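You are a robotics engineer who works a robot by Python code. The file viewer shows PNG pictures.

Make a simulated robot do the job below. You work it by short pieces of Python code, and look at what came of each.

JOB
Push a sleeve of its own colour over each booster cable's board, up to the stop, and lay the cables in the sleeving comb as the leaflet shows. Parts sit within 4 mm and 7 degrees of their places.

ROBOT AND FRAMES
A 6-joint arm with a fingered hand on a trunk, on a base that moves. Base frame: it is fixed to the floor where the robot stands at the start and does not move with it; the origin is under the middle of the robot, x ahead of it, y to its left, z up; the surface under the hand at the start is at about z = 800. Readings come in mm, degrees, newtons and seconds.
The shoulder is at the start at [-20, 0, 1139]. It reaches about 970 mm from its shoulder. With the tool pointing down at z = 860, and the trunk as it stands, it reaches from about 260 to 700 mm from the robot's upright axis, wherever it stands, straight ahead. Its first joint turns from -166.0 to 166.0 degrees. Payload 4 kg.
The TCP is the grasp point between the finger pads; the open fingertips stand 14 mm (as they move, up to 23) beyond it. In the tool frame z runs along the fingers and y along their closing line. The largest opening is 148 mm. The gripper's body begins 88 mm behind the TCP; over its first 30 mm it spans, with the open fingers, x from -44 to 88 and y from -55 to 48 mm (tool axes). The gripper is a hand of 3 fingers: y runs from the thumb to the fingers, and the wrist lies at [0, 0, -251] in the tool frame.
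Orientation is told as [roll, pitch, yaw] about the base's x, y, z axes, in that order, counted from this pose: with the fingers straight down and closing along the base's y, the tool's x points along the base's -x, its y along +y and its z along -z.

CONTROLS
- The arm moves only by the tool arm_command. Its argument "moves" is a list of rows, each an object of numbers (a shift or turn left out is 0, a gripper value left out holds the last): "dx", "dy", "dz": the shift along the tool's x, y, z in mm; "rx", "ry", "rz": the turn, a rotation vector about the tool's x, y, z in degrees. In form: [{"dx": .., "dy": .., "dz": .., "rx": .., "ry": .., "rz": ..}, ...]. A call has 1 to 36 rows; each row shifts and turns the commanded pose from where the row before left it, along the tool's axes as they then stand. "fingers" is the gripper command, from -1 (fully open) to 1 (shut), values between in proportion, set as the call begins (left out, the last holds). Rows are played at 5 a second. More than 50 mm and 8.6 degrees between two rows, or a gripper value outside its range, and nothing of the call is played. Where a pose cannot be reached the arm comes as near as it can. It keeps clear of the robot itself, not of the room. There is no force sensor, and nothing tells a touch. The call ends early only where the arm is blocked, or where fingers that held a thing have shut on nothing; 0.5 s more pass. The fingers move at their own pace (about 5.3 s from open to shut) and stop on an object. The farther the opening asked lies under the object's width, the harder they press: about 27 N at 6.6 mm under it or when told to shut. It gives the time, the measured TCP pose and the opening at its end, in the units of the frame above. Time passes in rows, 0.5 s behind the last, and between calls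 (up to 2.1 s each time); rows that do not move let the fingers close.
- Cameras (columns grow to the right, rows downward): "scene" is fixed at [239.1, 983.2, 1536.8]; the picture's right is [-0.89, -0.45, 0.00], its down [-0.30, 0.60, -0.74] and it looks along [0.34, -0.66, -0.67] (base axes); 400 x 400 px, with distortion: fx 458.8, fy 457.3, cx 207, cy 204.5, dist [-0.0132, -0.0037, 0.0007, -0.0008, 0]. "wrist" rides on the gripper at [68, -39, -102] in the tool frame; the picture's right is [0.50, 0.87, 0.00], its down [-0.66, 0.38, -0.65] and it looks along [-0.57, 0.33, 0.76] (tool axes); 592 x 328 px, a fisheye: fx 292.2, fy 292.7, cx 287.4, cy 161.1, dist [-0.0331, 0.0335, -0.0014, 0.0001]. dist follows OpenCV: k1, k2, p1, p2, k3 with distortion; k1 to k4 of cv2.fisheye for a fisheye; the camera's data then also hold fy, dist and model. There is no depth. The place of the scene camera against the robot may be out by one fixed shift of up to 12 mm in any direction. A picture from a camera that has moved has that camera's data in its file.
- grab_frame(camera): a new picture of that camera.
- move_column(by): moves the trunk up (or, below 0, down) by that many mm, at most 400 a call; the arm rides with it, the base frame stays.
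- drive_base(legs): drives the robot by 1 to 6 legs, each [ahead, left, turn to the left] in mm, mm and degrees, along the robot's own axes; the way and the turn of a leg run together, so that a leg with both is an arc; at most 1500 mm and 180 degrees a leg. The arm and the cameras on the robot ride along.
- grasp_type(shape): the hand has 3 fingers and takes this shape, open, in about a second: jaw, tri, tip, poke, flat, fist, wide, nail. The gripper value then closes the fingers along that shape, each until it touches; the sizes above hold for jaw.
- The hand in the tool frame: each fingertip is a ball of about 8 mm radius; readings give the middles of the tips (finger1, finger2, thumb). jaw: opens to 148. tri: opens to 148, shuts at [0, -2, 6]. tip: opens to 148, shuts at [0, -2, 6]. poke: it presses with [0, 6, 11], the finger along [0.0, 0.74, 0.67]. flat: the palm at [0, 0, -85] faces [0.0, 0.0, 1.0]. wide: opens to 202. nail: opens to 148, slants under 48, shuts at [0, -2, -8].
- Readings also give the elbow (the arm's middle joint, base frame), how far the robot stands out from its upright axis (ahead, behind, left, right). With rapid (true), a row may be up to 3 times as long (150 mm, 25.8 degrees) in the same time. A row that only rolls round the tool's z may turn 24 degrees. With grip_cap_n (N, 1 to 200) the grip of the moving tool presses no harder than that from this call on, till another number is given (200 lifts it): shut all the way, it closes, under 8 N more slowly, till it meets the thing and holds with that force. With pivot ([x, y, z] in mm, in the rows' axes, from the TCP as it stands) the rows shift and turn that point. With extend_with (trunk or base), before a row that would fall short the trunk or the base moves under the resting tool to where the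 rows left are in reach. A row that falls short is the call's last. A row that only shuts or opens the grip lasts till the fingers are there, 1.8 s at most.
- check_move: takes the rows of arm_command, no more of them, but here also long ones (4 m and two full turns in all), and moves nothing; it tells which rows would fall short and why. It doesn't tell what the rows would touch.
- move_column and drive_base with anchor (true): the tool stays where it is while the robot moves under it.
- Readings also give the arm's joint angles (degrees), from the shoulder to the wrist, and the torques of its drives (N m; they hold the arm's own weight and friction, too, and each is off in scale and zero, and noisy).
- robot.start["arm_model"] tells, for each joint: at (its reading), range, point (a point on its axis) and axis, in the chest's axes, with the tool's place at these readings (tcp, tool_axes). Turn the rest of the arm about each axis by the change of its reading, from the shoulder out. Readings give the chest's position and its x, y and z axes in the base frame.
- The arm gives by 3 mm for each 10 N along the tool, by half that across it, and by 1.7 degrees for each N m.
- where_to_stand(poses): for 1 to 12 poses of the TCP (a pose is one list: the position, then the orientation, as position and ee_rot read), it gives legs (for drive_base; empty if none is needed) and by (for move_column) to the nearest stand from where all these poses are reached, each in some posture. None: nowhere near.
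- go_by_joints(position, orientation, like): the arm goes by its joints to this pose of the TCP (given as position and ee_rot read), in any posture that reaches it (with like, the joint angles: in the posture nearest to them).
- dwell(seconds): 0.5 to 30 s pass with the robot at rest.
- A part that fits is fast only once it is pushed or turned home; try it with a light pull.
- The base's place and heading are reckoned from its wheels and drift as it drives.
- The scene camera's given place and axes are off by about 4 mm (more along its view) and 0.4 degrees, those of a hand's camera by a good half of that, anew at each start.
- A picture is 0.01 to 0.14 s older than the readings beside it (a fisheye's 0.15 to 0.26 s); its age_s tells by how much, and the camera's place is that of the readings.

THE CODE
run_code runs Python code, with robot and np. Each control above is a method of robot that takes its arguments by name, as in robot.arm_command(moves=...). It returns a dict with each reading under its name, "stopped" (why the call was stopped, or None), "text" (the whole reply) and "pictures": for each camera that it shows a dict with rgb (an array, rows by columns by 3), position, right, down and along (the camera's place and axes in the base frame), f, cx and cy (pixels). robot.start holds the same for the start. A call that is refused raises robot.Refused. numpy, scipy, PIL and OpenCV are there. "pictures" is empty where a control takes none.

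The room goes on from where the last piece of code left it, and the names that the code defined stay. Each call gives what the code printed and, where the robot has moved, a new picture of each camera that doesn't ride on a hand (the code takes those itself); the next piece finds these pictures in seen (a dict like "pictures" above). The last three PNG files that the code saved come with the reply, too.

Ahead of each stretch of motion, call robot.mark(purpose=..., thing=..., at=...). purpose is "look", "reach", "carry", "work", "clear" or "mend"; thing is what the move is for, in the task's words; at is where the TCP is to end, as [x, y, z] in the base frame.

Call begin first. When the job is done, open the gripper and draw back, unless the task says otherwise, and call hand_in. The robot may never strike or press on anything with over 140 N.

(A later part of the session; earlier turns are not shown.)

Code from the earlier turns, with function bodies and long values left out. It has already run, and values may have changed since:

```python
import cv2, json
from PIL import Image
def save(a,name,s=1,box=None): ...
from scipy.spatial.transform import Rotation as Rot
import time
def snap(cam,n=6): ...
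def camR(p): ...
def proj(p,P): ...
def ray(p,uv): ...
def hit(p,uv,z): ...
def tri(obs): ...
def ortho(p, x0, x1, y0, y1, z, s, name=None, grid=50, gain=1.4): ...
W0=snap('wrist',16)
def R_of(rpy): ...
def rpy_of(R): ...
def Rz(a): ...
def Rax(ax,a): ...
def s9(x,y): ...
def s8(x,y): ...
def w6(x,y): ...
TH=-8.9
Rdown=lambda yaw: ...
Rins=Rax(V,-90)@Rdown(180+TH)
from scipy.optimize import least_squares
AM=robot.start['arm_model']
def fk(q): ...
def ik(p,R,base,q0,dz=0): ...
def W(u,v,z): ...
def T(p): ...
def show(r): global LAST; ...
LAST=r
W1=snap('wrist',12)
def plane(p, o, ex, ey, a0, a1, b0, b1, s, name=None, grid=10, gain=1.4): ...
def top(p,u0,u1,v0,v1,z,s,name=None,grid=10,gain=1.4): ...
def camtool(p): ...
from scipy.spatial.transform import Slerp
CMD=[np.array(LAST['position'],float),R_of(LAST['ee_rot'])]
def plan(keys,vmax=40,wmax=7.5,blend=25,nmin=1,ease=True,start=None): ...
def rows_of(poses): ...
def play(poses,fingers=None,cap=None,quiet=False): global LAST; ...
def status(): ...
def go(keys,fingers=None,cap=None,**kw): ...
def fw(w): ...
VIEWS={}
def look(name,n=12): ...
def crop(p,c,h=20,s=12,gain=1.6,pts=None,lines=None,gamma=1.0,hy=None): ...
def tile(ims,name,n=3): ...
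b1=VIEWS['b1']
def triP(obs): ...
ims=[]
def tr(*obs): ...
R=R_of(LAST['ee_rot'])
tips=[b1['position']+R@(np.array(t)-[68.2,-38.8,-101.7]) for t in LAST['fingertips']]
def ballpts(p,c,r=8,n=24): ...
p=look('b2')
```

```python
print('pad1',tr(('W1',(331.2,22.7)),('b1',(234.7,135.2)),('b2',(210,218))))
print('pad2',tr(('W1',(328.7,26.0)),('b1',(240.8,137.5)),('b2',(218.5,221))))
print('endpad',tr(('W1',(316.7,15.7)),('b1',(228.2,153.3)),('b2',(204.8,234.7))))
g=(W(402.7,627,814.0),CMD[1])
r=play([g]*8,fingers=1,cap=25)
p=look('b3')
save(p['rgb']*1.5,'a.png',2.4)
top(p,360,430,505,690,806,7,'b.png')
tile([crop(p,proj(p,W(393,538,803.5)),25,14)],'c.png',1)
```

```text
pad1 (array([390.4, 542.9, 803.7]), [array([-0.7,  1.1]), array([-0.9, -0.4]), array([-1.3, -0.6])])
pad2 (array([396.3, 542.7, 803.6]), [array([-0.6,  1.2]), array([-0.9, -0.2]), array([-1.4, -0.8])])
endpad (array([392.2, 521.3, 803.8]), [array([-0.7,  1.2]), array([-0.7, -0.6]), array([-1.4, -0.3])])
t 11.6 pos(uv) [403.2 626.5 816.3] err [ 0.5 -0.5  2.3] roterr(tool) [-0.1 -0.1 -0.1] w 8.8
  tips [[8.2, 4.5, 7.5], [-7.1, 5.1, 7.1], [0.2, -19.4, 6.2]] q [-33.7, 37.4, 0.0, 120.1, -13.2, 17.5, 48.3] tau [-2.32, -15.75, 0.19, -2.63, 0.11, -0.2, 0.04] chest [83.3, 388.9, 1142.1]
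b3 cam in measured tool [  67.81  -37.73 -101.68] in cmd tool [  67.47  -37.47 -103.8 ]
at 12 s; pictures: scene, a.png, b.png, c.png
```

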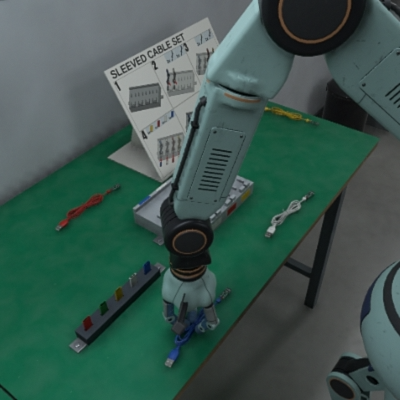

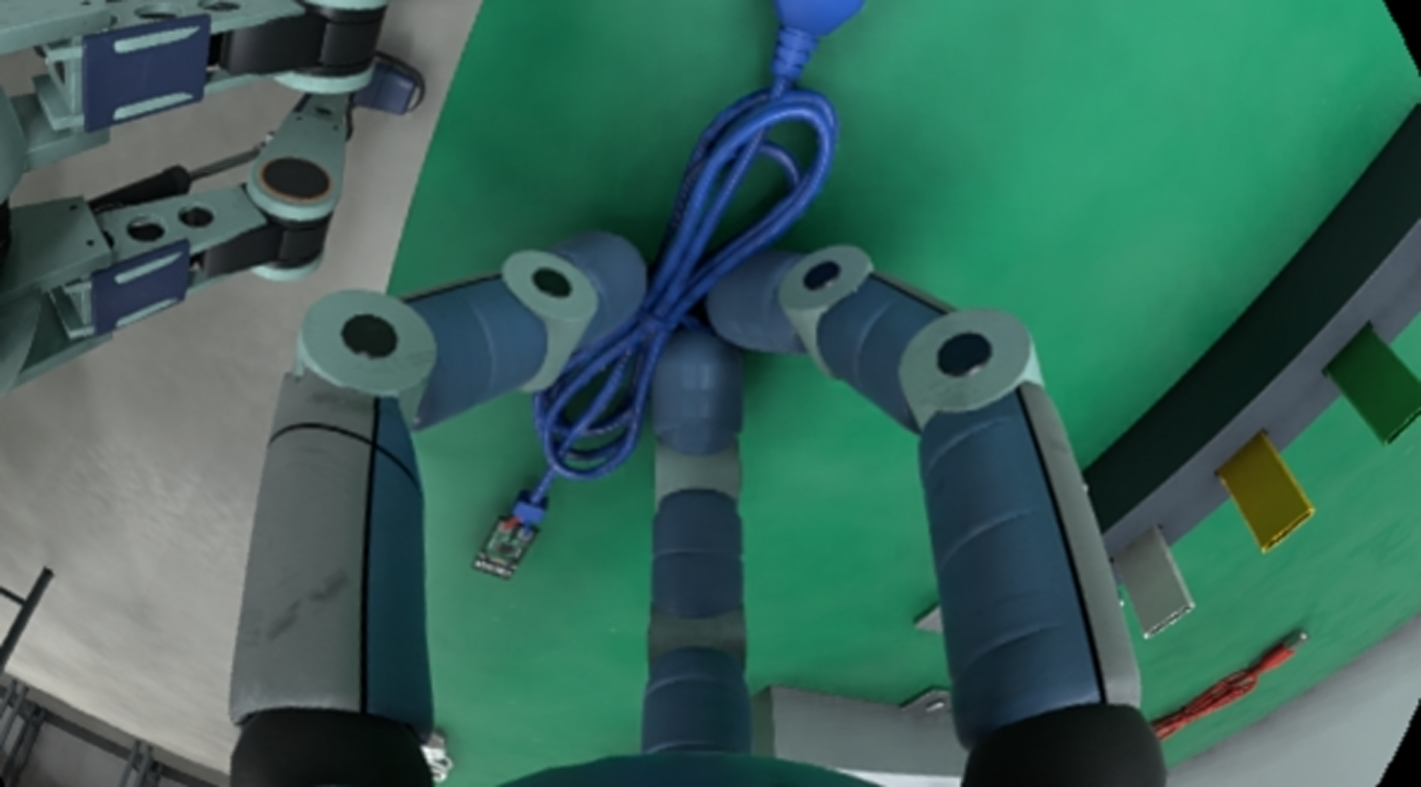

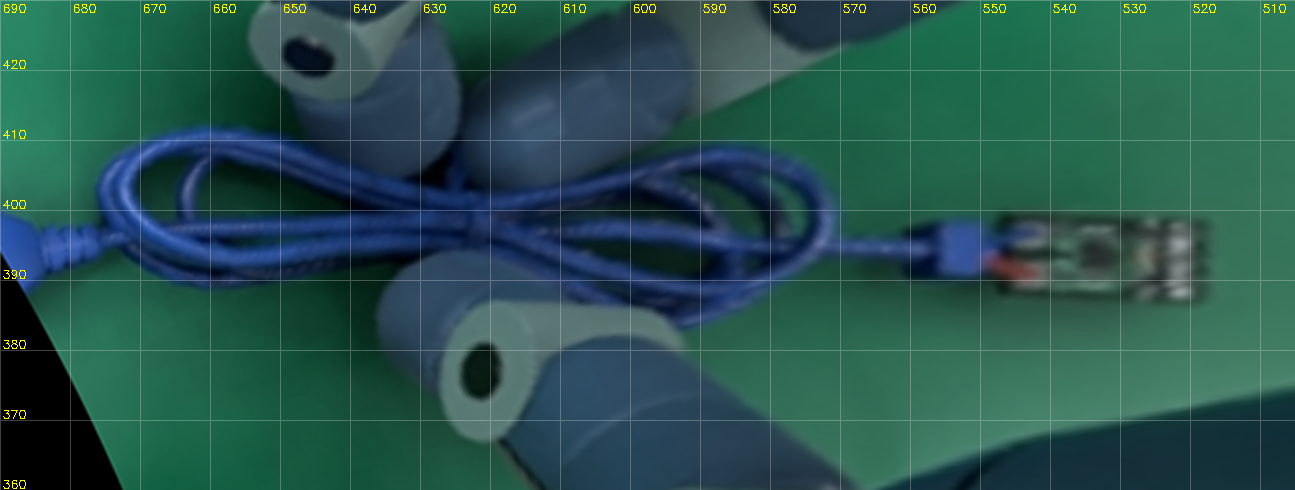

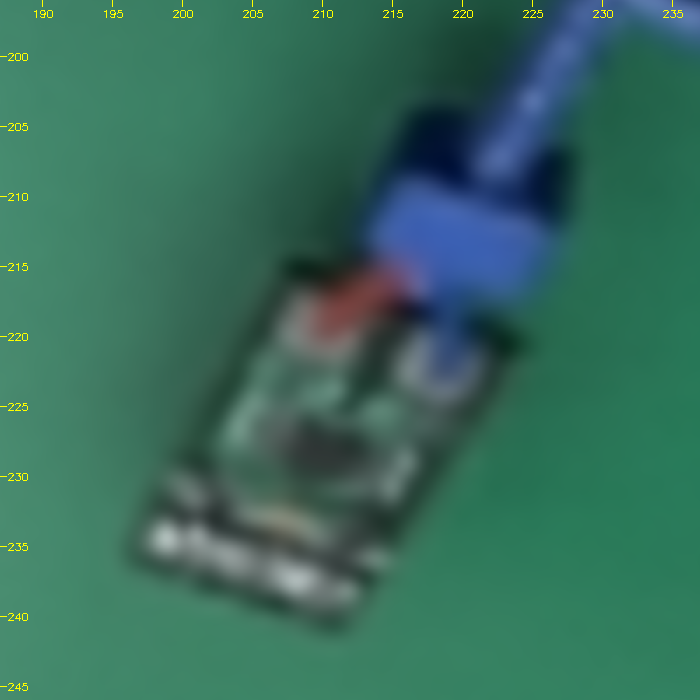

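```python
np.set_printoptions(precision=1)
def chest(): return np.array(LAST['chest position']),np.array(LAST['chest axes']).T
def FK(q):
    cp,cR=chest(); a,b=fk(q); return cp+cR@a,Rot.from_matrix(cR@b).as_matrix()
def IK(p,R,q0):
    def f(x):
        a,b=FK([x[0],x[1],0,*x[2:]]); return np.r_[(a-p)/5,np.degrees(Rot.from_matrix(b@R.T).as_rotvec())]
    s=least_squares(f,[q0[0],q0[1],*q0[3:]]); x=s.x
    return np.array([x[0],x[1],0,*x[2:]])
def trace(ps,tip=(-107,-6,12)):
    q=np.array(LAST['joint angles'])
    for p,R in ps:
        q=IK(p,R,q); print(T(p),'tip',T(p+R@tip),'usb',T(p+R@[95,-15,12]),'wrist',T(p+R@[0,0,-251]),q)
pre=(W(529,581.5,985),Rins)
ps=plan([(CMD[0]+[0,0,50],CMD[1]),pre],vmax=25,wmax=7.5)
trace(ps)
print(robot.check_move(moves=rows_of(ps))['text'])
```

```text
[402.7 627.  825.2] tip [391.1 520.5 813.2] usb [392.7 722.7 813.2] wrist [ 402.7  627.  1076.2] [-33.7  36.1   0.  120.4 -12.1  18.3  47.2]
[403.3 626.8 848.8] tip [391.2 520.4 836.2] usb [393.8 722.6 837.2] wrist [ 401.9  625.5 1099.8] [-33.8  32.5   0.  121.3 -10.6  20.5  46. ]
[407.  625.4 865.5] tip [391.8 520.  848.7] usb [401.3 721.8 857. ] wrist [ 396.3  615.6 1116.1] [-33.3  29.4   0.  123.5  -9.9  18.5  46.7]
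[414.1 622.9 874.9] tip [393.5 520.  850. ] usb [415.1 719.8 872.6] wrist [ 384.9  598.  1123. ] [-32.   26.9   0.  127.1 -10.4  11.8  49.8]
[422.1 620.  882.6] tip [396.3 521.  848.4] usb [430.1 716.5 887.7] wrist [ 371.4  580.  1125.1] [-30.7  24.9   0.  131.  -17.9   3.7  60.3]
[430.  617.2 890.2] tip [400.1 523.1 846.7] usb [444.4 712.1 903.3] wrist [ 357.3  564.  1124.5] [-29.6  23.5   0.  134.6   4.9  -4.9  40.7]
[438.  614.3 897.8] tip [405.1 526.1 845.2] usb [457.9 706.7 919.2] wrist [ 343.2  550.5 1121.3] [-28.7  22.8   0.  138.    0.2 -13.6  48.8]
[445.9 611.4 905.4] tip [411.2 529.9 843.9] usb [470.6 700.3 935.2] wrist [ 329.3  539.4 1115.7] [-28.   22.8   0.  141.    0.3 -22.7  52.4]
[453.9 608.6 913. ] tip [418.5 534.5 843.1] usb [482.3 693.  951.3] wrist [ 315.9  531.  1107.9] [-27.6  23.4   0.  143.6   1.4 -32.1  55.4]
[461.8 605.7 920.6] tip [427.1 539.7 842.8] usb [492.9 684.8 967.2] wrist [ 303.6  525.3 1098.1] [-27.6  24.8   0.  145.8   3.  -41.7  58.4]
[469.8 602.8 928.3] tip [436.8 545.3 843.2] usb [502.6 675.8 982.9] wrist [ 292.5  522.4 1086.8] [-28.   26.9   0.  147.3   5.1 -51.3  61.5]
[477.7 600.  935.9] tip [447.7 551.3 844.5] usb [511.1 666.2 998.3] wrist [ 283.1  522.3 1074.1] [-28.7  29.6   0.  148.3   7.8 -60.7  65. ]
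[485.7 597.1 943.5] tip [459.7 557.4 846.6] usb [ 518.5  656.  1013.1] wrist [ 275.6  525.  1060.5] [-29.8  32.7   0.  148.5  11.  -69.8  68.8]
[493.6 594.2 951.1] tip [472.8 563.6 849.8] usb [ 524.9  645.4 1027.3] wrist [ 270.3  530.3 1046.2] [-31.2  35.9   0.  148.1  14.8 -78.   73. ]
[501.6 591.4 958.7] tip [486.8 569.7 854.1] usb [ 530.2  634.5 1040.7] wrist [ 267.4  538.1 1031.7] [-32.7  39.1   0.  146.9  19.2 -85.3  77.5]
[509.5 588.5 966.3] tip [501.7 575.4 859.6] usb [ 534.4  623.4 1053.3] wrist [ 267.1  548.2 1017.3] [-34.4  42.1   0.  145.   24.2 -91.4  82.3]
[517.5 585.7 974. ] tip [517.3 580.8 866.2] usb [ 537.7  612.3 1064.9] wrist [ 269.5  560.5 1003.5] [-36.   44.8   0.  142.6  29.6 -96.4  87. ]
[525.4 582.8 981.6] tip [533.5 585.6 874.1] usb [ 540.2  601.4 1075.5] wrist [274.7 574.6 990.5] [ -37.5   47.2    0.   139.5   35.3 -100.2   91.7]
[529.  581.5 985. ] tip [541.  587.5 878. ] usb [ 541.   596.5 1080. ] wrist [278.  581.5 985. ] [ -38.1   48.1    0.   138.    37.8 -101.6   93.7]
would fall short: row 11, 12, 13 (row 11: joint 3 at its end (1 is at the shoulder); short by 3.0 mm and 2.0 degrees; another posture of the arm reaches the last pose; with extend_with the robot looks for a place from which the rows are in reach)
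fingertips at the last pose, as now bent (base frame): [[619.0, 486.0, 993.0], [619.0, 486.0, 978.0], [622.0, 511.0, 985.0]]
at 12 s; pictures: scene
```

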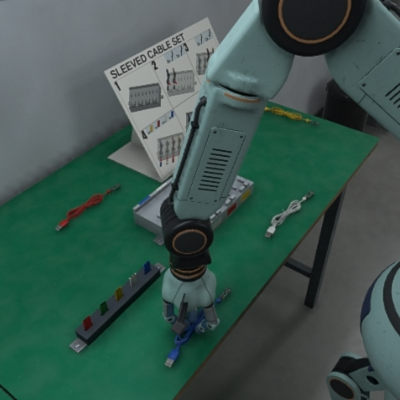

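```python
def jplan(keys,vmax=35,wmax=7.5,blend=0.6,start=None,q0=None,nmin=1):
    p0,Ra=start or CMD
    qs=[IK(p0,Ra,q0 if q0 is not None else LAST['joint angles'])]
    for k in keys: qs.append(IK(k[0],k[1],k[2] if len(k)>2 else qs[-1]))
    dense=[]
    for a,b in zip(qs[:-1],qs[1:]):
        for t in np.linspace(0,1,40,endpoint=False): dense.append(a+(b-a)*t)
    dense.append(qs[-1]); dense=np.array(dense); F=[FK(q) for q in dense]
    L=[max(np.linalg.norm(F[i+1][0]-F[i][0])/vmax,np.degrees(Rot.from_matrix(F[i][1].T@F[i+1][1]).magnitude())/wmax,np.abs(dense[i+1]-dense[i]).max()/9,1e-6) for i in range(len(F)-1)]
    s=np.r_[0,np.cumsum(L)]; tot=s[-1]; n=max(nmin,int(np.ceil(tot+1.2))); w=np.ones(n); w[0]=w[-1]=0.45
    out=[]
    for x in (np.cumsum(w)/w.sum()*tot):
        h=min(blend*2,x,max(tot-x,0)); xs=np.clip(x+np.linspace(-h,h,9),0,tot)
        out.append(FK(np.array([np.interp(xs,s,dense[:,j]).mean() for j in range(7)])))
    out[-1]=(np.array(keys[-1][0],float),keys[-1][1])
    return out
QINS=[-38,48,0,138,38,-100,94]
robot.mark(purpose='carry',thing='blue booster cable',at=pre[0].tolist())
r=go([(CMD[0]+[0,0,50],CMD[1])],vmax=14)
p=look('b4')
save(p['rgb']*1.5,'a.png',2.4)
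tile([crop(VIEWS[k],(212,222),25,12) for k in ('b3','b4')],'c.png',2)
ps=jplan([(*pre,QINS)]); trace(ps)
print(robot.check_move(moves=rows_of(ps))['text'])
```

```text
t 13.0 pos(uv) [401.6 627.4 865.2] err [-1.1  0.4  1.2] roterr(tool) [ 0.1 -0.2 -0.2] w 10.2
  tips [[6.7, 3.0, 5.3], [-3.8, 3.2, 5.2], [0.4, -17.3, 5.1]] q [-34.2, 30.4, 0.0, 121.0, -9.8, 23.4, 45.2] tau [-1.72, -16.28, 0.27, -4.44, 0.05, -0.05, 0.0] chest [83.5, 389.3, 1142.1]
b4 cam in measured tool [  68.   -37.8 -101.5] in cmd tool [  68.6  -39.  -102.5]
[405.9 635.1 859.8] tip [390.6 529.5 843.8] usb [399.8 731.4 850.9] wrist [ 400.1  626.5 1110.6] [-34.2  30.9   0.  121.7  -8.5  19.8  46.2]
[414.1 651.4 852.1] tip [390.7 549.1 827.4] usb [416.7 748.3 850.4] wrist [ 394.1  625.3 1100.9] [-34.4  31.9   0.  122.6  -5.9  12.8  49. ]
[423.5 665.4 846.6] tip [392.7 567.7 813.3] usb [434.7 761.6 852.3] wrist [ 387.9  623.8 1091.6] [-34.6  32.9   0.  123.6  -3.2   5.9  51.7]
[434.1 676.9 843.2] tip [396.6 584.8 801.4] usb [453.4 770.9 856.4] wrist [ 381.6  622.3 1082.5] [-34.8  33.9   0.  124.5  -0.6  -1.1  54.4]
[445.6 685.5 841.8] tip [402.4 600.3 791.8] usb [472.5 776.3 862.4] wrist [ 375.2  620.5 1073.8] [-35.   34.8   0.  125.4   2.1  -8.   57.1]
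[457.8 691.2 842.2] tip [410.1 613.7 784.3] usb [491.5 777.6 870.3] wrist [ 368.5  618.5 1065.2] [-35.3  35.8   0.  126.4   4.7 -15.   59.8]
[470.4 693.9 844.4] tip [419.5 624.9 779. ] usb [510.  774.9 880. ] wrist [ 361.7  616.4 1057. ] [-35.5  36.8   0.  127.3   7.4 -22.   62.6]
[483.1 693.6 848.4] tip [430.4 633.6 775.9] usb [527.3 768.4 891.4] wrist [ 354.7  614.1 1048.9] [-35.7  37.8   0.  128.3  10.1 -29.1  65.3]
[495.4 690.3 854.3] tip [442.7 639.7 775. ] usb [543.1 758.1 904.5] wrist [ 347.5  611.6 1041.1] [-35.9  38.8   0.  129.2  12.8 -36.2  68.1]
[507.1 684.2 862. ] tip [455.9 642.9 776.5] usb [556.7 744.5 919.2] wrist [ 340.1  608.9 1033.5] [-36.2  39.9   0.  130.2  15.6 -43.5  71. ]
[517.7 675.3 871.6] tip [469.9 643.1 780.4] usb [567.7 728.  935.7] wrist [ 332.5  605.9 1026.2] [-36.4  40.9   0.  131.2  18.4 -50.8  73.8]
[526.7 663.9 883.3] tip [484.  640.5 787.1] usb [575.4 709.  953.9] wrist [ 324.6  602.8 1019.1] [-36.6  42.    0.  132.2  21.2 -58.3  76.7]
[533.7 650.5 897.1] tip [497.9 635.  796.6] usb [579.3 688.3 973.8] wrist [ 316.5  599.4 1012.2] [-36.9  43.    0.  133.2  24.1 -65.9  79.7]
[538.2 635.5 913.1] tip [511.  627.  809.1] usb [579.  666.5 995.4] wrist [ 308.2  595.8 1005.6] [-37.1  44.2   0.  134.3  27.1 -73.6  82.7]
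[539.8 619.6 931.4] tip [522.6 616.9 825. ] usb [ 574.1  644.5 1018.6] wrist [299.7 592.  999.2] [-37.4  45.3   0.  135.3  30.1 -81.6  85.8]
[538.1 603.4 951.9] tip [532.2 605.3 844.2] usb [ 564.2  623.4 1043.1] wrist [291.  587.9 993.1] [-37.6  46.4   0.  136.4  33.2 -89.7  89. ]
[532.7 588.  974.3] tip [539.  593.  866.8] usb [ 549.4  604.3 1068.4] wrist [282.1 583.5 987.5] [-37.9  47.6   0.  137.5  36.3 -97.9  92.2]
[529.  581.5 985. ] tip [541.  587.5 878. ] usb [ 541.   596.5 1080. ] wrist [278.  581.5 985. ] [ -38.    48.1    0.   138.    37.8 -101.7   93.7]
every row is in reach
fingertips at the last pose, as now bent (base frame): [[617.0, 488.0, 991.0], [617.0, 488.0, 981.0], [620.0, 508.0, 985.0]]
at 13 s; pictures: scene, a.png, c.png
```

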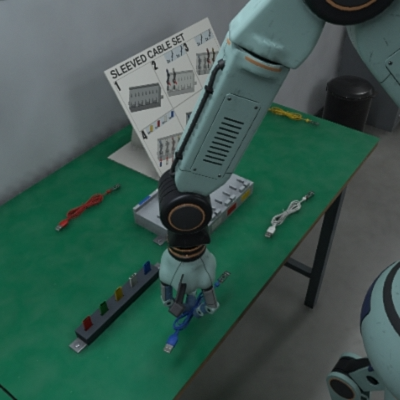

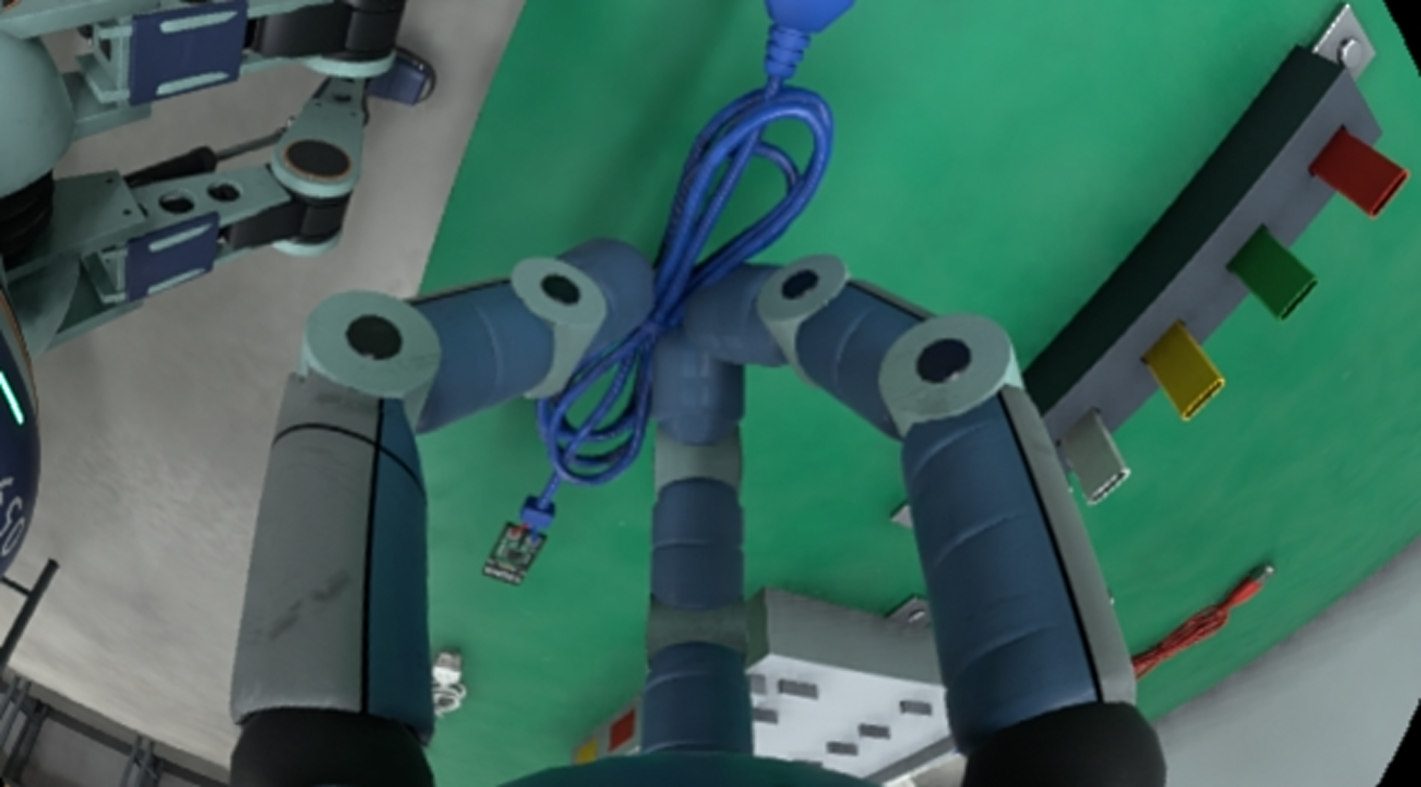

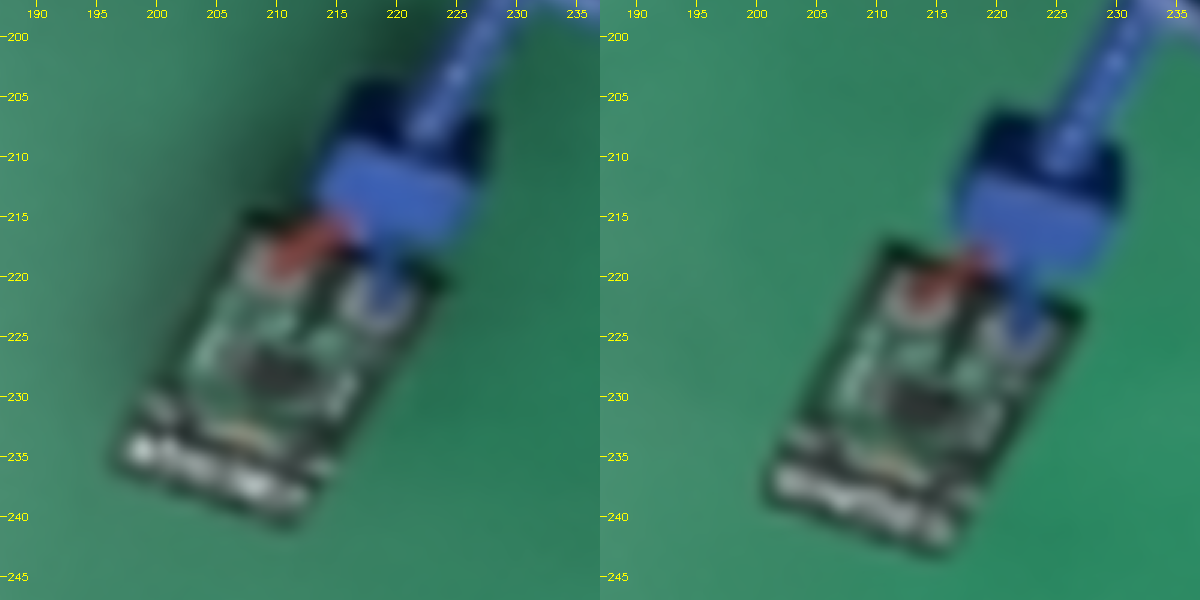

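```python
def arc(goal,bulge,vmax=35,wmax=7.5,start=None,nmin=1):
    p0,Ra=start or CMD; sl=Slerp([0,1],Rot.from_matrix([Ra,goal[1]]))
    return [(p0+(goal[0]-p0)*t+np.array(bulge)*4*t*(1-t),sl(t).as_matrix()) for t in np.linspace(0,1,13)[1:]]
pre=(W(529,584,985),Rins)
ps=plan(arc(pre,W(5,22,8)),vmax=30,wmax=7)
trace(ps,(-107,-3,11))
print(robot.check_move(moves=rows_of(ps))['text'])
```

```text
[406.3 627.9 867.8] tip [395.  521.9 853.3] usb [399.5 724.2 858.3] wrist [ 398.4  620.7 1118.6] [-33.7  29.4   0.  122.7  -9.7  20.2  46.3]
[414.4 629.9 876.1] tip [397.4 526.  853.8] usb [414.3 726.7 872.8] wrist [ 388.3  607.4 1124.7] [-32.9  27.2   0.  125.7 -10.2  13.8  49.8]
[422.3 631.3 884.3] tip [400.5 530.4 853.9] usb [428.6 728.  887.5] wrist [ 377.3  595.  1128.5] [-32.2  25.4   0.  128.7 -14.1   7.2  56.8]
[430.1 632.2 892.2] tip [404.2 535.1 853.8] usb [442.2 727.8 902.3] wrist [ 365.7  583.7 1129.9] [-31.7  23.9   0.  131.6 -89.2   1.3 135.1]
[437.8 632.5 900. ] tip [408.6 540.  853.4] usb [455.1 726.3 917.3] wrist [ 353.8  573.6 1129. ] [ -31.2   23.     0.   134.4 -170.3    7.3  219.5]
[445.3 632.4 907.6] tip [413.7 545.2 853. ] usb [467.3 723.5 932.3] wrist [ 341.7  564.9 1126. ] [ -31.    22.4    0.   137.1 -174.2   14.9  226.9]
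[452.8 631.6 914.9] tip [419.7 550.3 852.6] usb [478.6 719.3 947.1] wrist [ 329.9  557.7 1120.9] [ -30.8   22.5    0.   139.5 -174.4   22.7  230.9]
[460.1 630.3 922.1] tip [426.4 555.5 852.4] usb [489.  713.8 961.8] wrist [ 318.5  552.  1114. ] [ -30.9   23.     0.   141.6 -173.6   30.8  234.1]
[467.3 628.4 929. ] tip [434.  560.7 852.4] usb [498.5 707.2 976.1] wrist [ 307.8  548.  1105.4] [ -31.1   24.2    0.   143.5 -172.3   39.2  237.1]
[474.3 626.  935.8] tip [442.4 565.6 852.7] usb [507.1 699.3 990.1] wrist [ 298.   545.6 1095.3] [ -31.6   25.8    0.   144.9 -170.6   47.6  240.2]
[481.2 623.1 942.3] tip [451.5 570.3 853.4] usb [ 514.6  690.4 1003.5] wrist [ 289.3  544.8 1083.9] [ -32.2   28.     0.   145.9 -168.6   55.9  243.4]
[488.1 619.6 948.7] tip [461.5 574.7 854.6] usb [ 521.2  680.6 1016.4] wrist [ 282.   545.7 1071.6] [ -33.    30.5    0.   146.4 -166.1   64.1  246.9]
[494.7 615.5 954.9] tip [472.1 578.5 856.4] usb [ 526.7  669.7 1028.6] wrist [ 276.3  548.1 1058.5] [ -33.8   33.3    0.   146.4 -163.3   71.8  250.6]
[501.3 610.9 960.8] tip [483.4 581.8 858.8] usb [ 531.3  658.1 1040. ] wrist [ 272.2  552.  1044.9] [ -34.8   36.3    0.   145.8 -160.1   79.   254.5]
[507.7 605.8 966.6] tip [495.3 584.4 861.9] usb [ 535.   645.7 1050.6] wrist [ 270.   557.3 1031. ] [ -35.7   39.2    0.   144.8 -156.5   85.4  258.6]
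[514.  600.1 972.2] tip [507.8 586.3 865.6] usb [ 537.8  632.7 1060.3] wrist [ 269.8  563.8 1017.2] [ -36.6   42.1    0.   143.3 -152.6   91.1  262.9]
[520.2 593.8 977.5] tip [520.6 587.2 870.1] usb [ 539.6  619.2 1069. ] wrist [ 271.6  571.3 1003.6] [ -37.4   44.7    0.   141.3 -148.4   95.9  267.3]
[526.3 587.1 982.7] tip [533.9 587.2 875.4] usb [ 540.7  605.3 1076.8] wrist [275.5 579.8 990.6] [ -38.1   47.2    0.   139.  -143.9   99.9  271.6]
[529. 584. 985.] tip [540. 587. 878.] usb [ 541.  599. 1080.] wrist [278. 584. 985.] [ -38.4   48.1    0.   137.8 -141.9  101.5  273.6]
would fall short: row 5, 6, 7, 8, 9, 10, 11, 12, 13, 14, 15, 16, 17, 18, 19 (row 5: the arm can't take that pose from this posture; short by 9.0 mm and 6.0 degrees; another posture of the arm reaches the last pose; with extend_with the robot looks for a place from which the rows are in reach)
fingertips at the last pose, as now bent (base frame): [[617.0, 491.0, 991.0], [617.0, 491.0, 981.0], [620.0, 511.0, 985.0]]
at 13 s; pictures: scene
```

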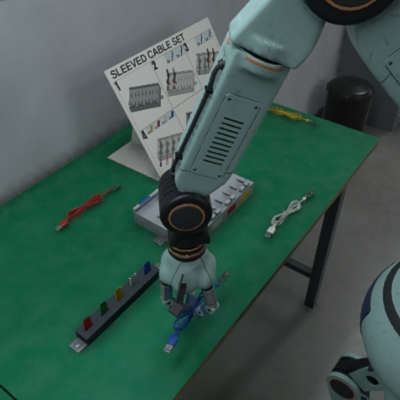

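```python
LIM=np.array(AM['range'])
def smoothj(keys,qend,vmax=30,wmax=7,deg=3,start=None,q0=None,nmin=1):
    st=start or CMD
    ref=plan(keys,vmax=vmax,wmax=wmax,ease=False,start=st); n=len(ref); ts=np.arange(1,n+1)/n
    qa=IK(st[0],st[1],q0 if q0 is not None else LAST['joint angles']); qb=IK(keys[-1][0],keys[-1][1],qend)
    idx=[0,1,3,4,5,6]
    def Q(c,t):
        q=qa+(qb-qa)*t; q[idx]+=c.reshape(6,deg)@np.sin(np.pi*t*np.arange(1,deg+1)); return q
    def f(c):
        o=[c*0.15]
        for t,(p,R) in zip(ts[:-1],ref[:-1]):
            q=Q(c,t); a,b=FK(q)
            o+=[(a-p)/[6,6,3],np.degrees(Rot.from_matrix(b@R.T).as_rotvec())/2,3*np.maximum(0,q-(LIM[:,1]-3))[idx],3*np.maximum(0,LIM[:,0]+3-q)[idx]]
        return np.concatenate(o)
    c=least_squares(f,np.zeros(6*deg),max_nfev=12).x
    td=np.linspace(0,1,121); D=np.array([Q(c,t) for t in td]); F=[FK(q) for q in D]
    L=[max(np.linalg.norm(F[i+1][0]-F[i][0])/vmax,np.degrees(Rot.from_matrix(F[i][1].T@F[i+1][1]).magnitude())/wmax,np.abs(D[i+1]-D[i]).max()/9) for i in range(120)]
    s=np.r_[0,np.cumsum(L)]; m=max(nmin,int(np.ceil(s[-1]+1.2))); w=np.ones(m); w[0]=w[-1]=0.45
    out=[FK(Q(c,t)) for t in np.interp(np.cumsum(w)/w.sum()*s[-1],s,td)]
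    out[-1]=(np.array(keys[-1][0],float),keys[-1][1]); return out
t0=time.time()
ps=smoothj(arc(pre,W(0,15,18)),QINS)
print(time.time()-t0)
trace(ps,(-107,-3,11))
print(robot.check_move(moves=rows_of(ps))['text'])
```

```text
0.7667922973632812
[405.2 627.5 867.4] tip [394.  521.5 852.7] usb [398.2 723.7 858.3] wrist [ 397.7  619.4 1118.2] [-33.6  29.3   0.  122.9  -9.1  19.9  45.6]
[411.2 627.8 876.3] tip [394.6 524.  853.2] usb [410.7 724.7 873.8] wrist [ 386.2  603.1 1124.8] [-32.5  26.9   0.  126.5  -7.8  13.2  47. ]
[417.6 627.4 886.4] tip [396.2 526.7 855. ] usb [423.3 724.  890.8] wrist [ 374.2  587.8 1130.5] [-31.6  24.6   0.  129.9  -6.2   6.5  48.2]
[424.7 626.6 897.3] tip [399.1 529.9 857.6] usb [436.3 722.2 908.7] wrist [ 362.1  574.3 1134.6] [-30.7  22.6   0.  133.1  -4.4  -0.1  49.4]
[432.6 625.8 908. ] tip [403.5 533.8 860.4] usb [449.6 719.4 926.6] wrist [ 350.4  563.3 1136.8] [-30.1  21.    0.  135.9  -2.2  -6.8  50.5]
[441.4 625.3 918. ] tip [409.5 538.7 862.7] usb [463.4 716.2 943.7] wrist [ 339.6  555.2 1136.5] [-29.8  20.1   0.  138.3   0.4 -13.6  51.5]
[451.  625.3 926.7] tip [417.  544.6 864.1] usb [477.4 712.6 959.3] wrist [ 329.6  550.4 1133.2] [-29.9  19.9   0.  140.3   3.3 -20.6  52.7]
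[460.9 625.5 933.9] tip [425.7 551.3 864.4] usb [491.2 708.7 973.4] wrist [ 320.5  548.6 1127.1] [-30.3  20.5   0.  141.8   6.4 -28.   54.2]
[470.8 625.7 939.9] tip [435.3 558.2 864. ] usb [504.1 704.  986.2] wrist [ 311.9  549.2 1118.5] [-31.1  21.8   0.  142.9   9.6 -35.6  56.1]
[480.  625.3 945.2] tip [445.3 564.8 863.2] usb [515.5 698.3 998.2] wrist [ 303.8  551.4 1108. ] [-32.1  23.6   0.  143.8  12.7 -43.5  58.5]
[488.4 624.  950.4] tip [455.6 570.8 862.8] usb [ 524.9  691.2 1009.9] wrist [ 296.1  554.7 1096.1] [-33.3  25.9   0.  144.4  15.8 -51.4  61.3]
[495.8 621.7 955.7] tip [466.  575.9 863. ] usb [ 532.3  682.8 1021.6] wrist [ 289.1  558.4 1083.2] [-34.5  28.4   0.  144.6  18.8 -59.4  64.5]
[502.4 618.5 961.3] tip [476.7 580.2 864.1] usb [ 537.7  673.  1033.2] wrist [ 283.   562.4 1069.7] [-35.6  31.2   0.  144.6  21.8 -67.1  68.2]
[508.2 614.3 967. ] tip [487.6 583.7 865.9] usb [ 541.3  662.  1044.6] wrist [ 278.3  566.5 1055.6] [-36.6  34.2   0.  144.2  24.7 -74.5  72.2]
[513.7 609.1 972.4] tip [499.  586.2 868.3] usb [ 543.5  649.6 1055.2] wrist [ 275.3  570.6 1040.9] [-37.4  37.2   0.  143.4  27.6 -81.4  76.6]
[518.9 602.9 977.1] tip [510.8 587.8 870.9] usb [ 544.7  636.1 1064.5] wrist [ 274.2  574.6 1025.6] [-38.   40.3   0.  142.2  30.6 -87.8  81.2]
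[523.8 595.7 980.9] tip [523.  588.3 873.6] usb [ 544.7  621.4 1072. ] wrist [ 275.   578.6 1009.7] [-38.3  43.5   0.  140.6  33.6 -93.6  86.1]
[527.8 587.7 983.8] tip [535.  587.6 876.5] usb [ 542.8  605.9 1077.8] wrist [277.  582.4 992.9] [-38.4  46.7   0.  138.7  36.7 -99.   91.2]
[529. 584. 985.] tip [540. 587. 878.] usb [ 541.  599. 1080.] wrist [278. 584. 985.] [ -38.4   48.1    0.   137.8   38.1 -101.4   93.6]
every row is in reach
fingertips at the last pose, as now bent (base frame): [[618.0, 491.0, 991.0], [618.0, 491.0, 981.0], [621.0, 511.0, 985.0]]
at 13 s; pictures: scene
```

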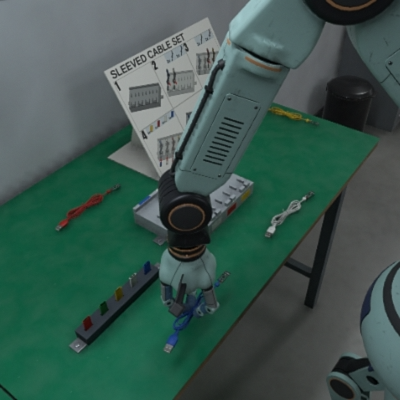

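```python
robot.mark(purpose='carry',thing='blue booster cable',at=pre[0].tolist())
r=play(ps)
p=look('b5',16); S=snap('scene',12); VIEWS['b5']['S']=S
save(p['rgb']*1.5,'a.png',2.4)
tile([crop(VIEWS[k],(212,245),28,10,hy=45) for k in ('b4','b5')],'c.png',2)
tile([crop(S,proj(S,W(540,590,900)),50,8,hy=70)],'b.png',1)
```

```text
t 17.3 pos(uv) [529.2 584.8 985.8] err [0.2 0.8 0.8] roterr(tool) [ 0.  -0.2  0.2] w 10.2
  tips [[6.7, 3.0, 5.3], [-3.8, 3.2, 5.2], [0.4, -17.3, 5.1]] q [-38.6, 47.9, 0.0, 137.7, 38.4, -101.0, 93.6] tau [-1.29, -17.24, 0.5, -0.85, -0.05, -1.42, 0.02] chest [83.5, 389.3, 1142.1]
b5 cam in measured tool [  67.6  -39.9 -101.3] in cmd tool [  68.9  -40.5 -100.9]
at 17 s; pictures: scene, a.png, c.png, b.png
```

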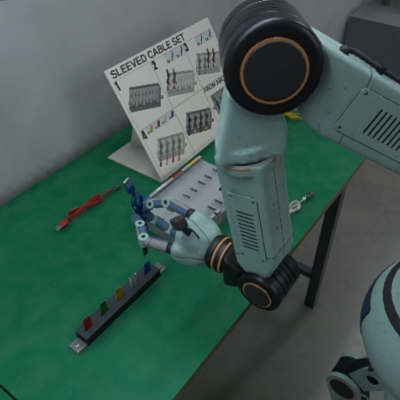

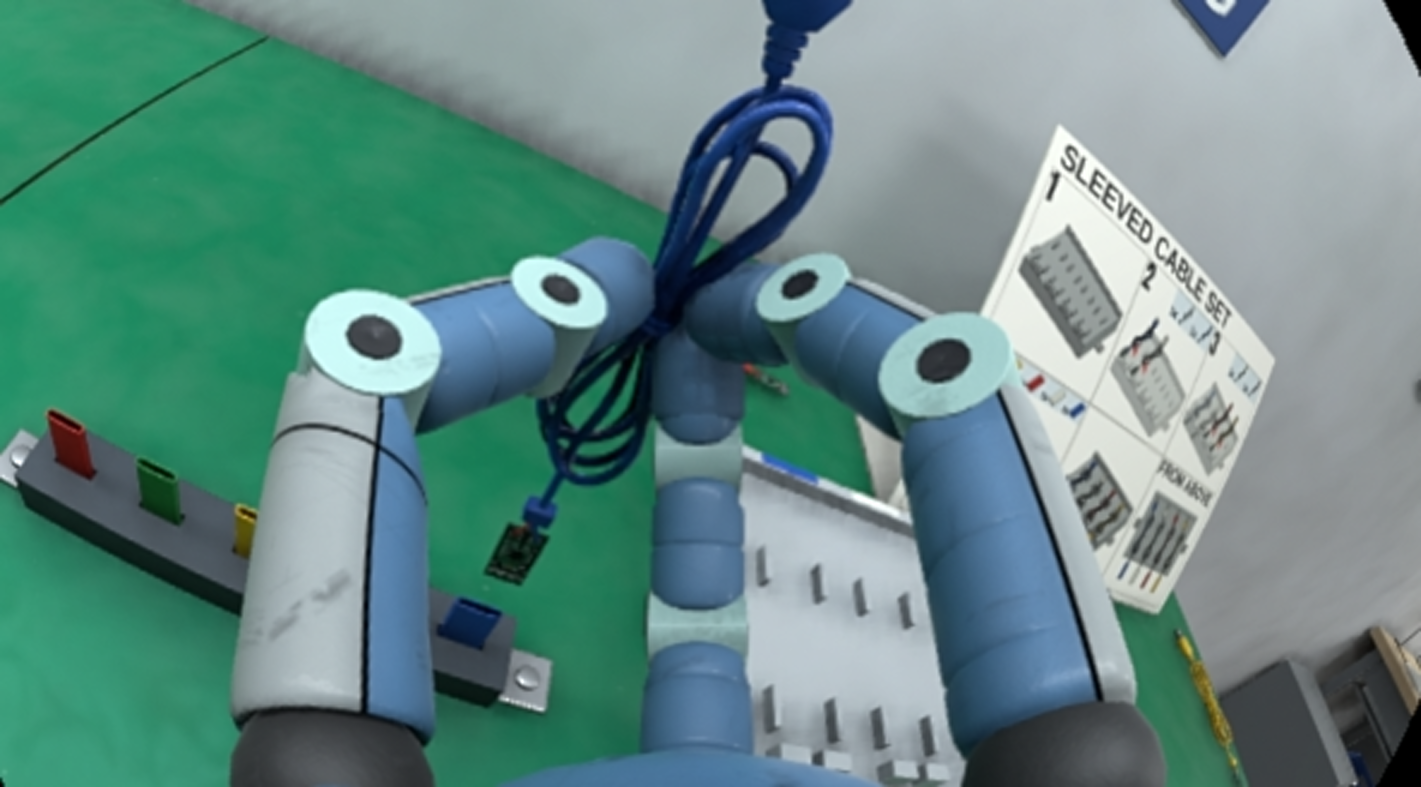

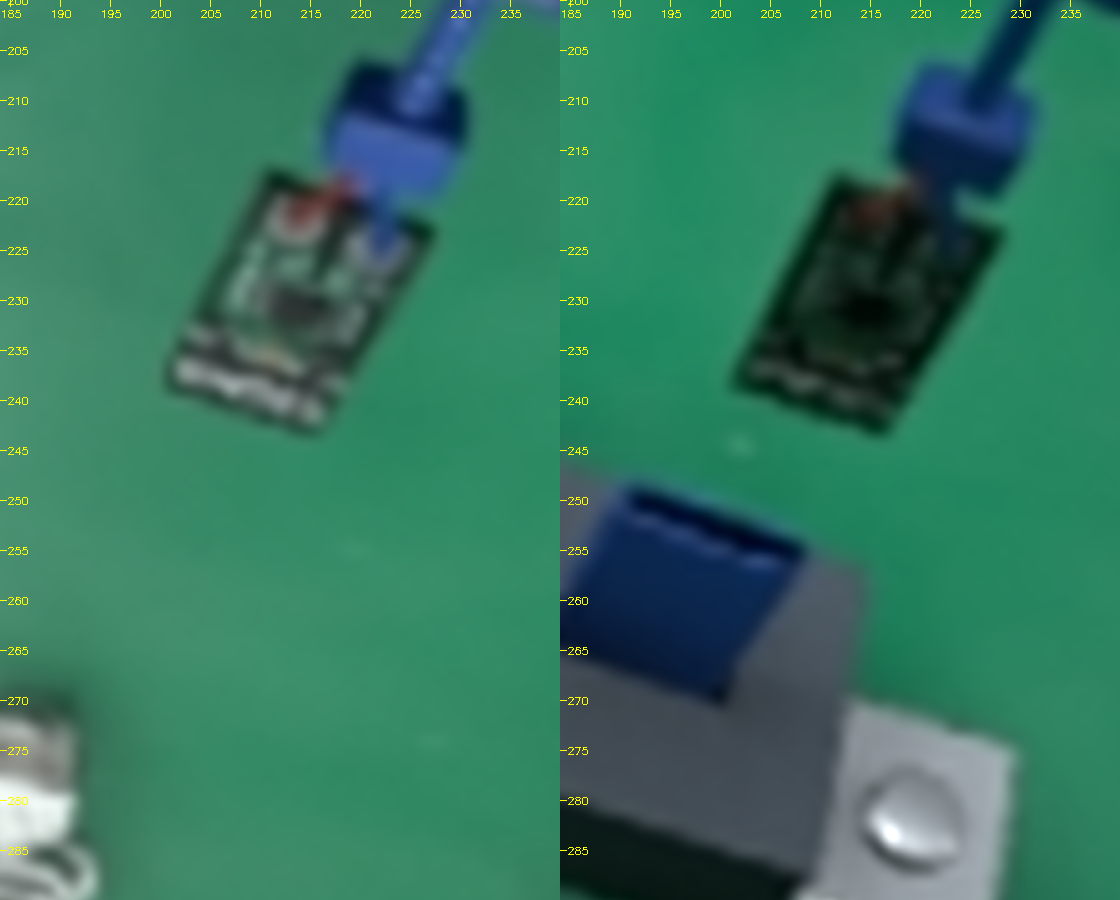

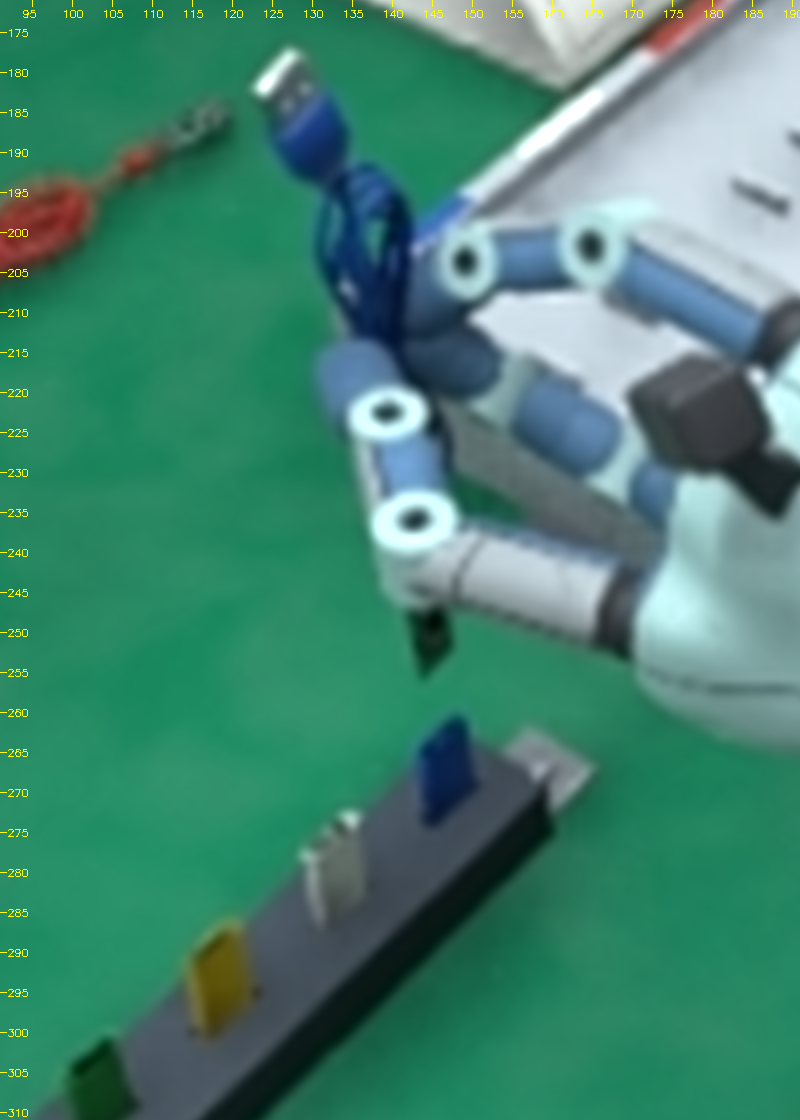

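```python
f24=lambda x,y:((x+.5)/2.4-.5,(y+.5)/2.4-.5)
print('comb FL top',tr(('W1',f24(593,197)),('b1',(320.3,236.2)),('b4',f24(769,652))))
print('comb FL bot',tr(('W1',f24(599,175)),('b1',(318.8,211.8)),('b4',f24(765,587))))
print('stand top FL',tr(('b4',f24(1342,66)),('b5',f24(16,477))))
print('stand top BL',tr(('b4',f24(1382,131)),('b1',(542.5,34))))
print('stand top BR',tr(('W1',(285.8,126)),('b5',(214.7,256.8))))
print('blue mouth',tr(('W1',(302.8,135.3)),('b1',(412.8,193.7)),('b5',(199.3,252.5))))
a=top(W1,495,690,225,500,835,3.5); b=top(VIEWS['b5'],495,690,225,500,835,3.5); c=top(b1,495,690,225,500,835,3.5); d=top(W0,495,690,225,500,835,3.5)
tile([a,b,c,d],'a.png',2)
b5=VIEWS['b5']
src=np.float32([f24(1059,124),f24(1276,361),f24(1158,614),f24(893,503)]); dst=np.float32([[0,0],[1400,0],[1400,1000],[0,1000]])
save(cv2.warpPerspective(b5['rgb']*1.4,cv2.getPerspectiveTransform(src,dst),(1400,1000),flags=cv2.INTER_LANCZOS4),'b.png')
b4=VIEWS['b4']
tile([crop(b4,f24(*c),20,12,gain=2,gamma=0.7) for c in [(1105,480),(1200,392),(1295,295),(1385,190)]]+[crop(b5,f24(*c),20,12,gain=2,gamma=0.7) for c in [(68,430),(158,480)]],'c.png')
```

```text
comb FL top (array([511.4, 482.4, 833.2]), [array([-0.3,  1.6]), array([-1.1, -0.3]), array([-0.9, -0.6])])
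comb FL bot (array([512. , 482.4, 800.3]), [array([-0.2,  1.3]), array([-1.1,  0.3]), array([-0.6, -1. ])])
stand top FL (array([533.5, 769.3, 816. ]), [array([-0.6,  0. ]), array([-0.2, -0.4])])
stand top BL (array([558.4, 766.7, 823.3]), [array([0.1, 0.8]), array([-0.1, -0.7])])
stand top BR (array([558.2, 567.3, 819. ]), [array([-0.7,  1.5]), array([-0.9,  2.6])])
blue mouth (array([542.7, 587.4, 847.2]), [array([-0.5,  1.2]), array([-0.4, -0.1]), array([-0.8,  1.7])])
at 17 s; pictures: a.png, b.png, c.png
```

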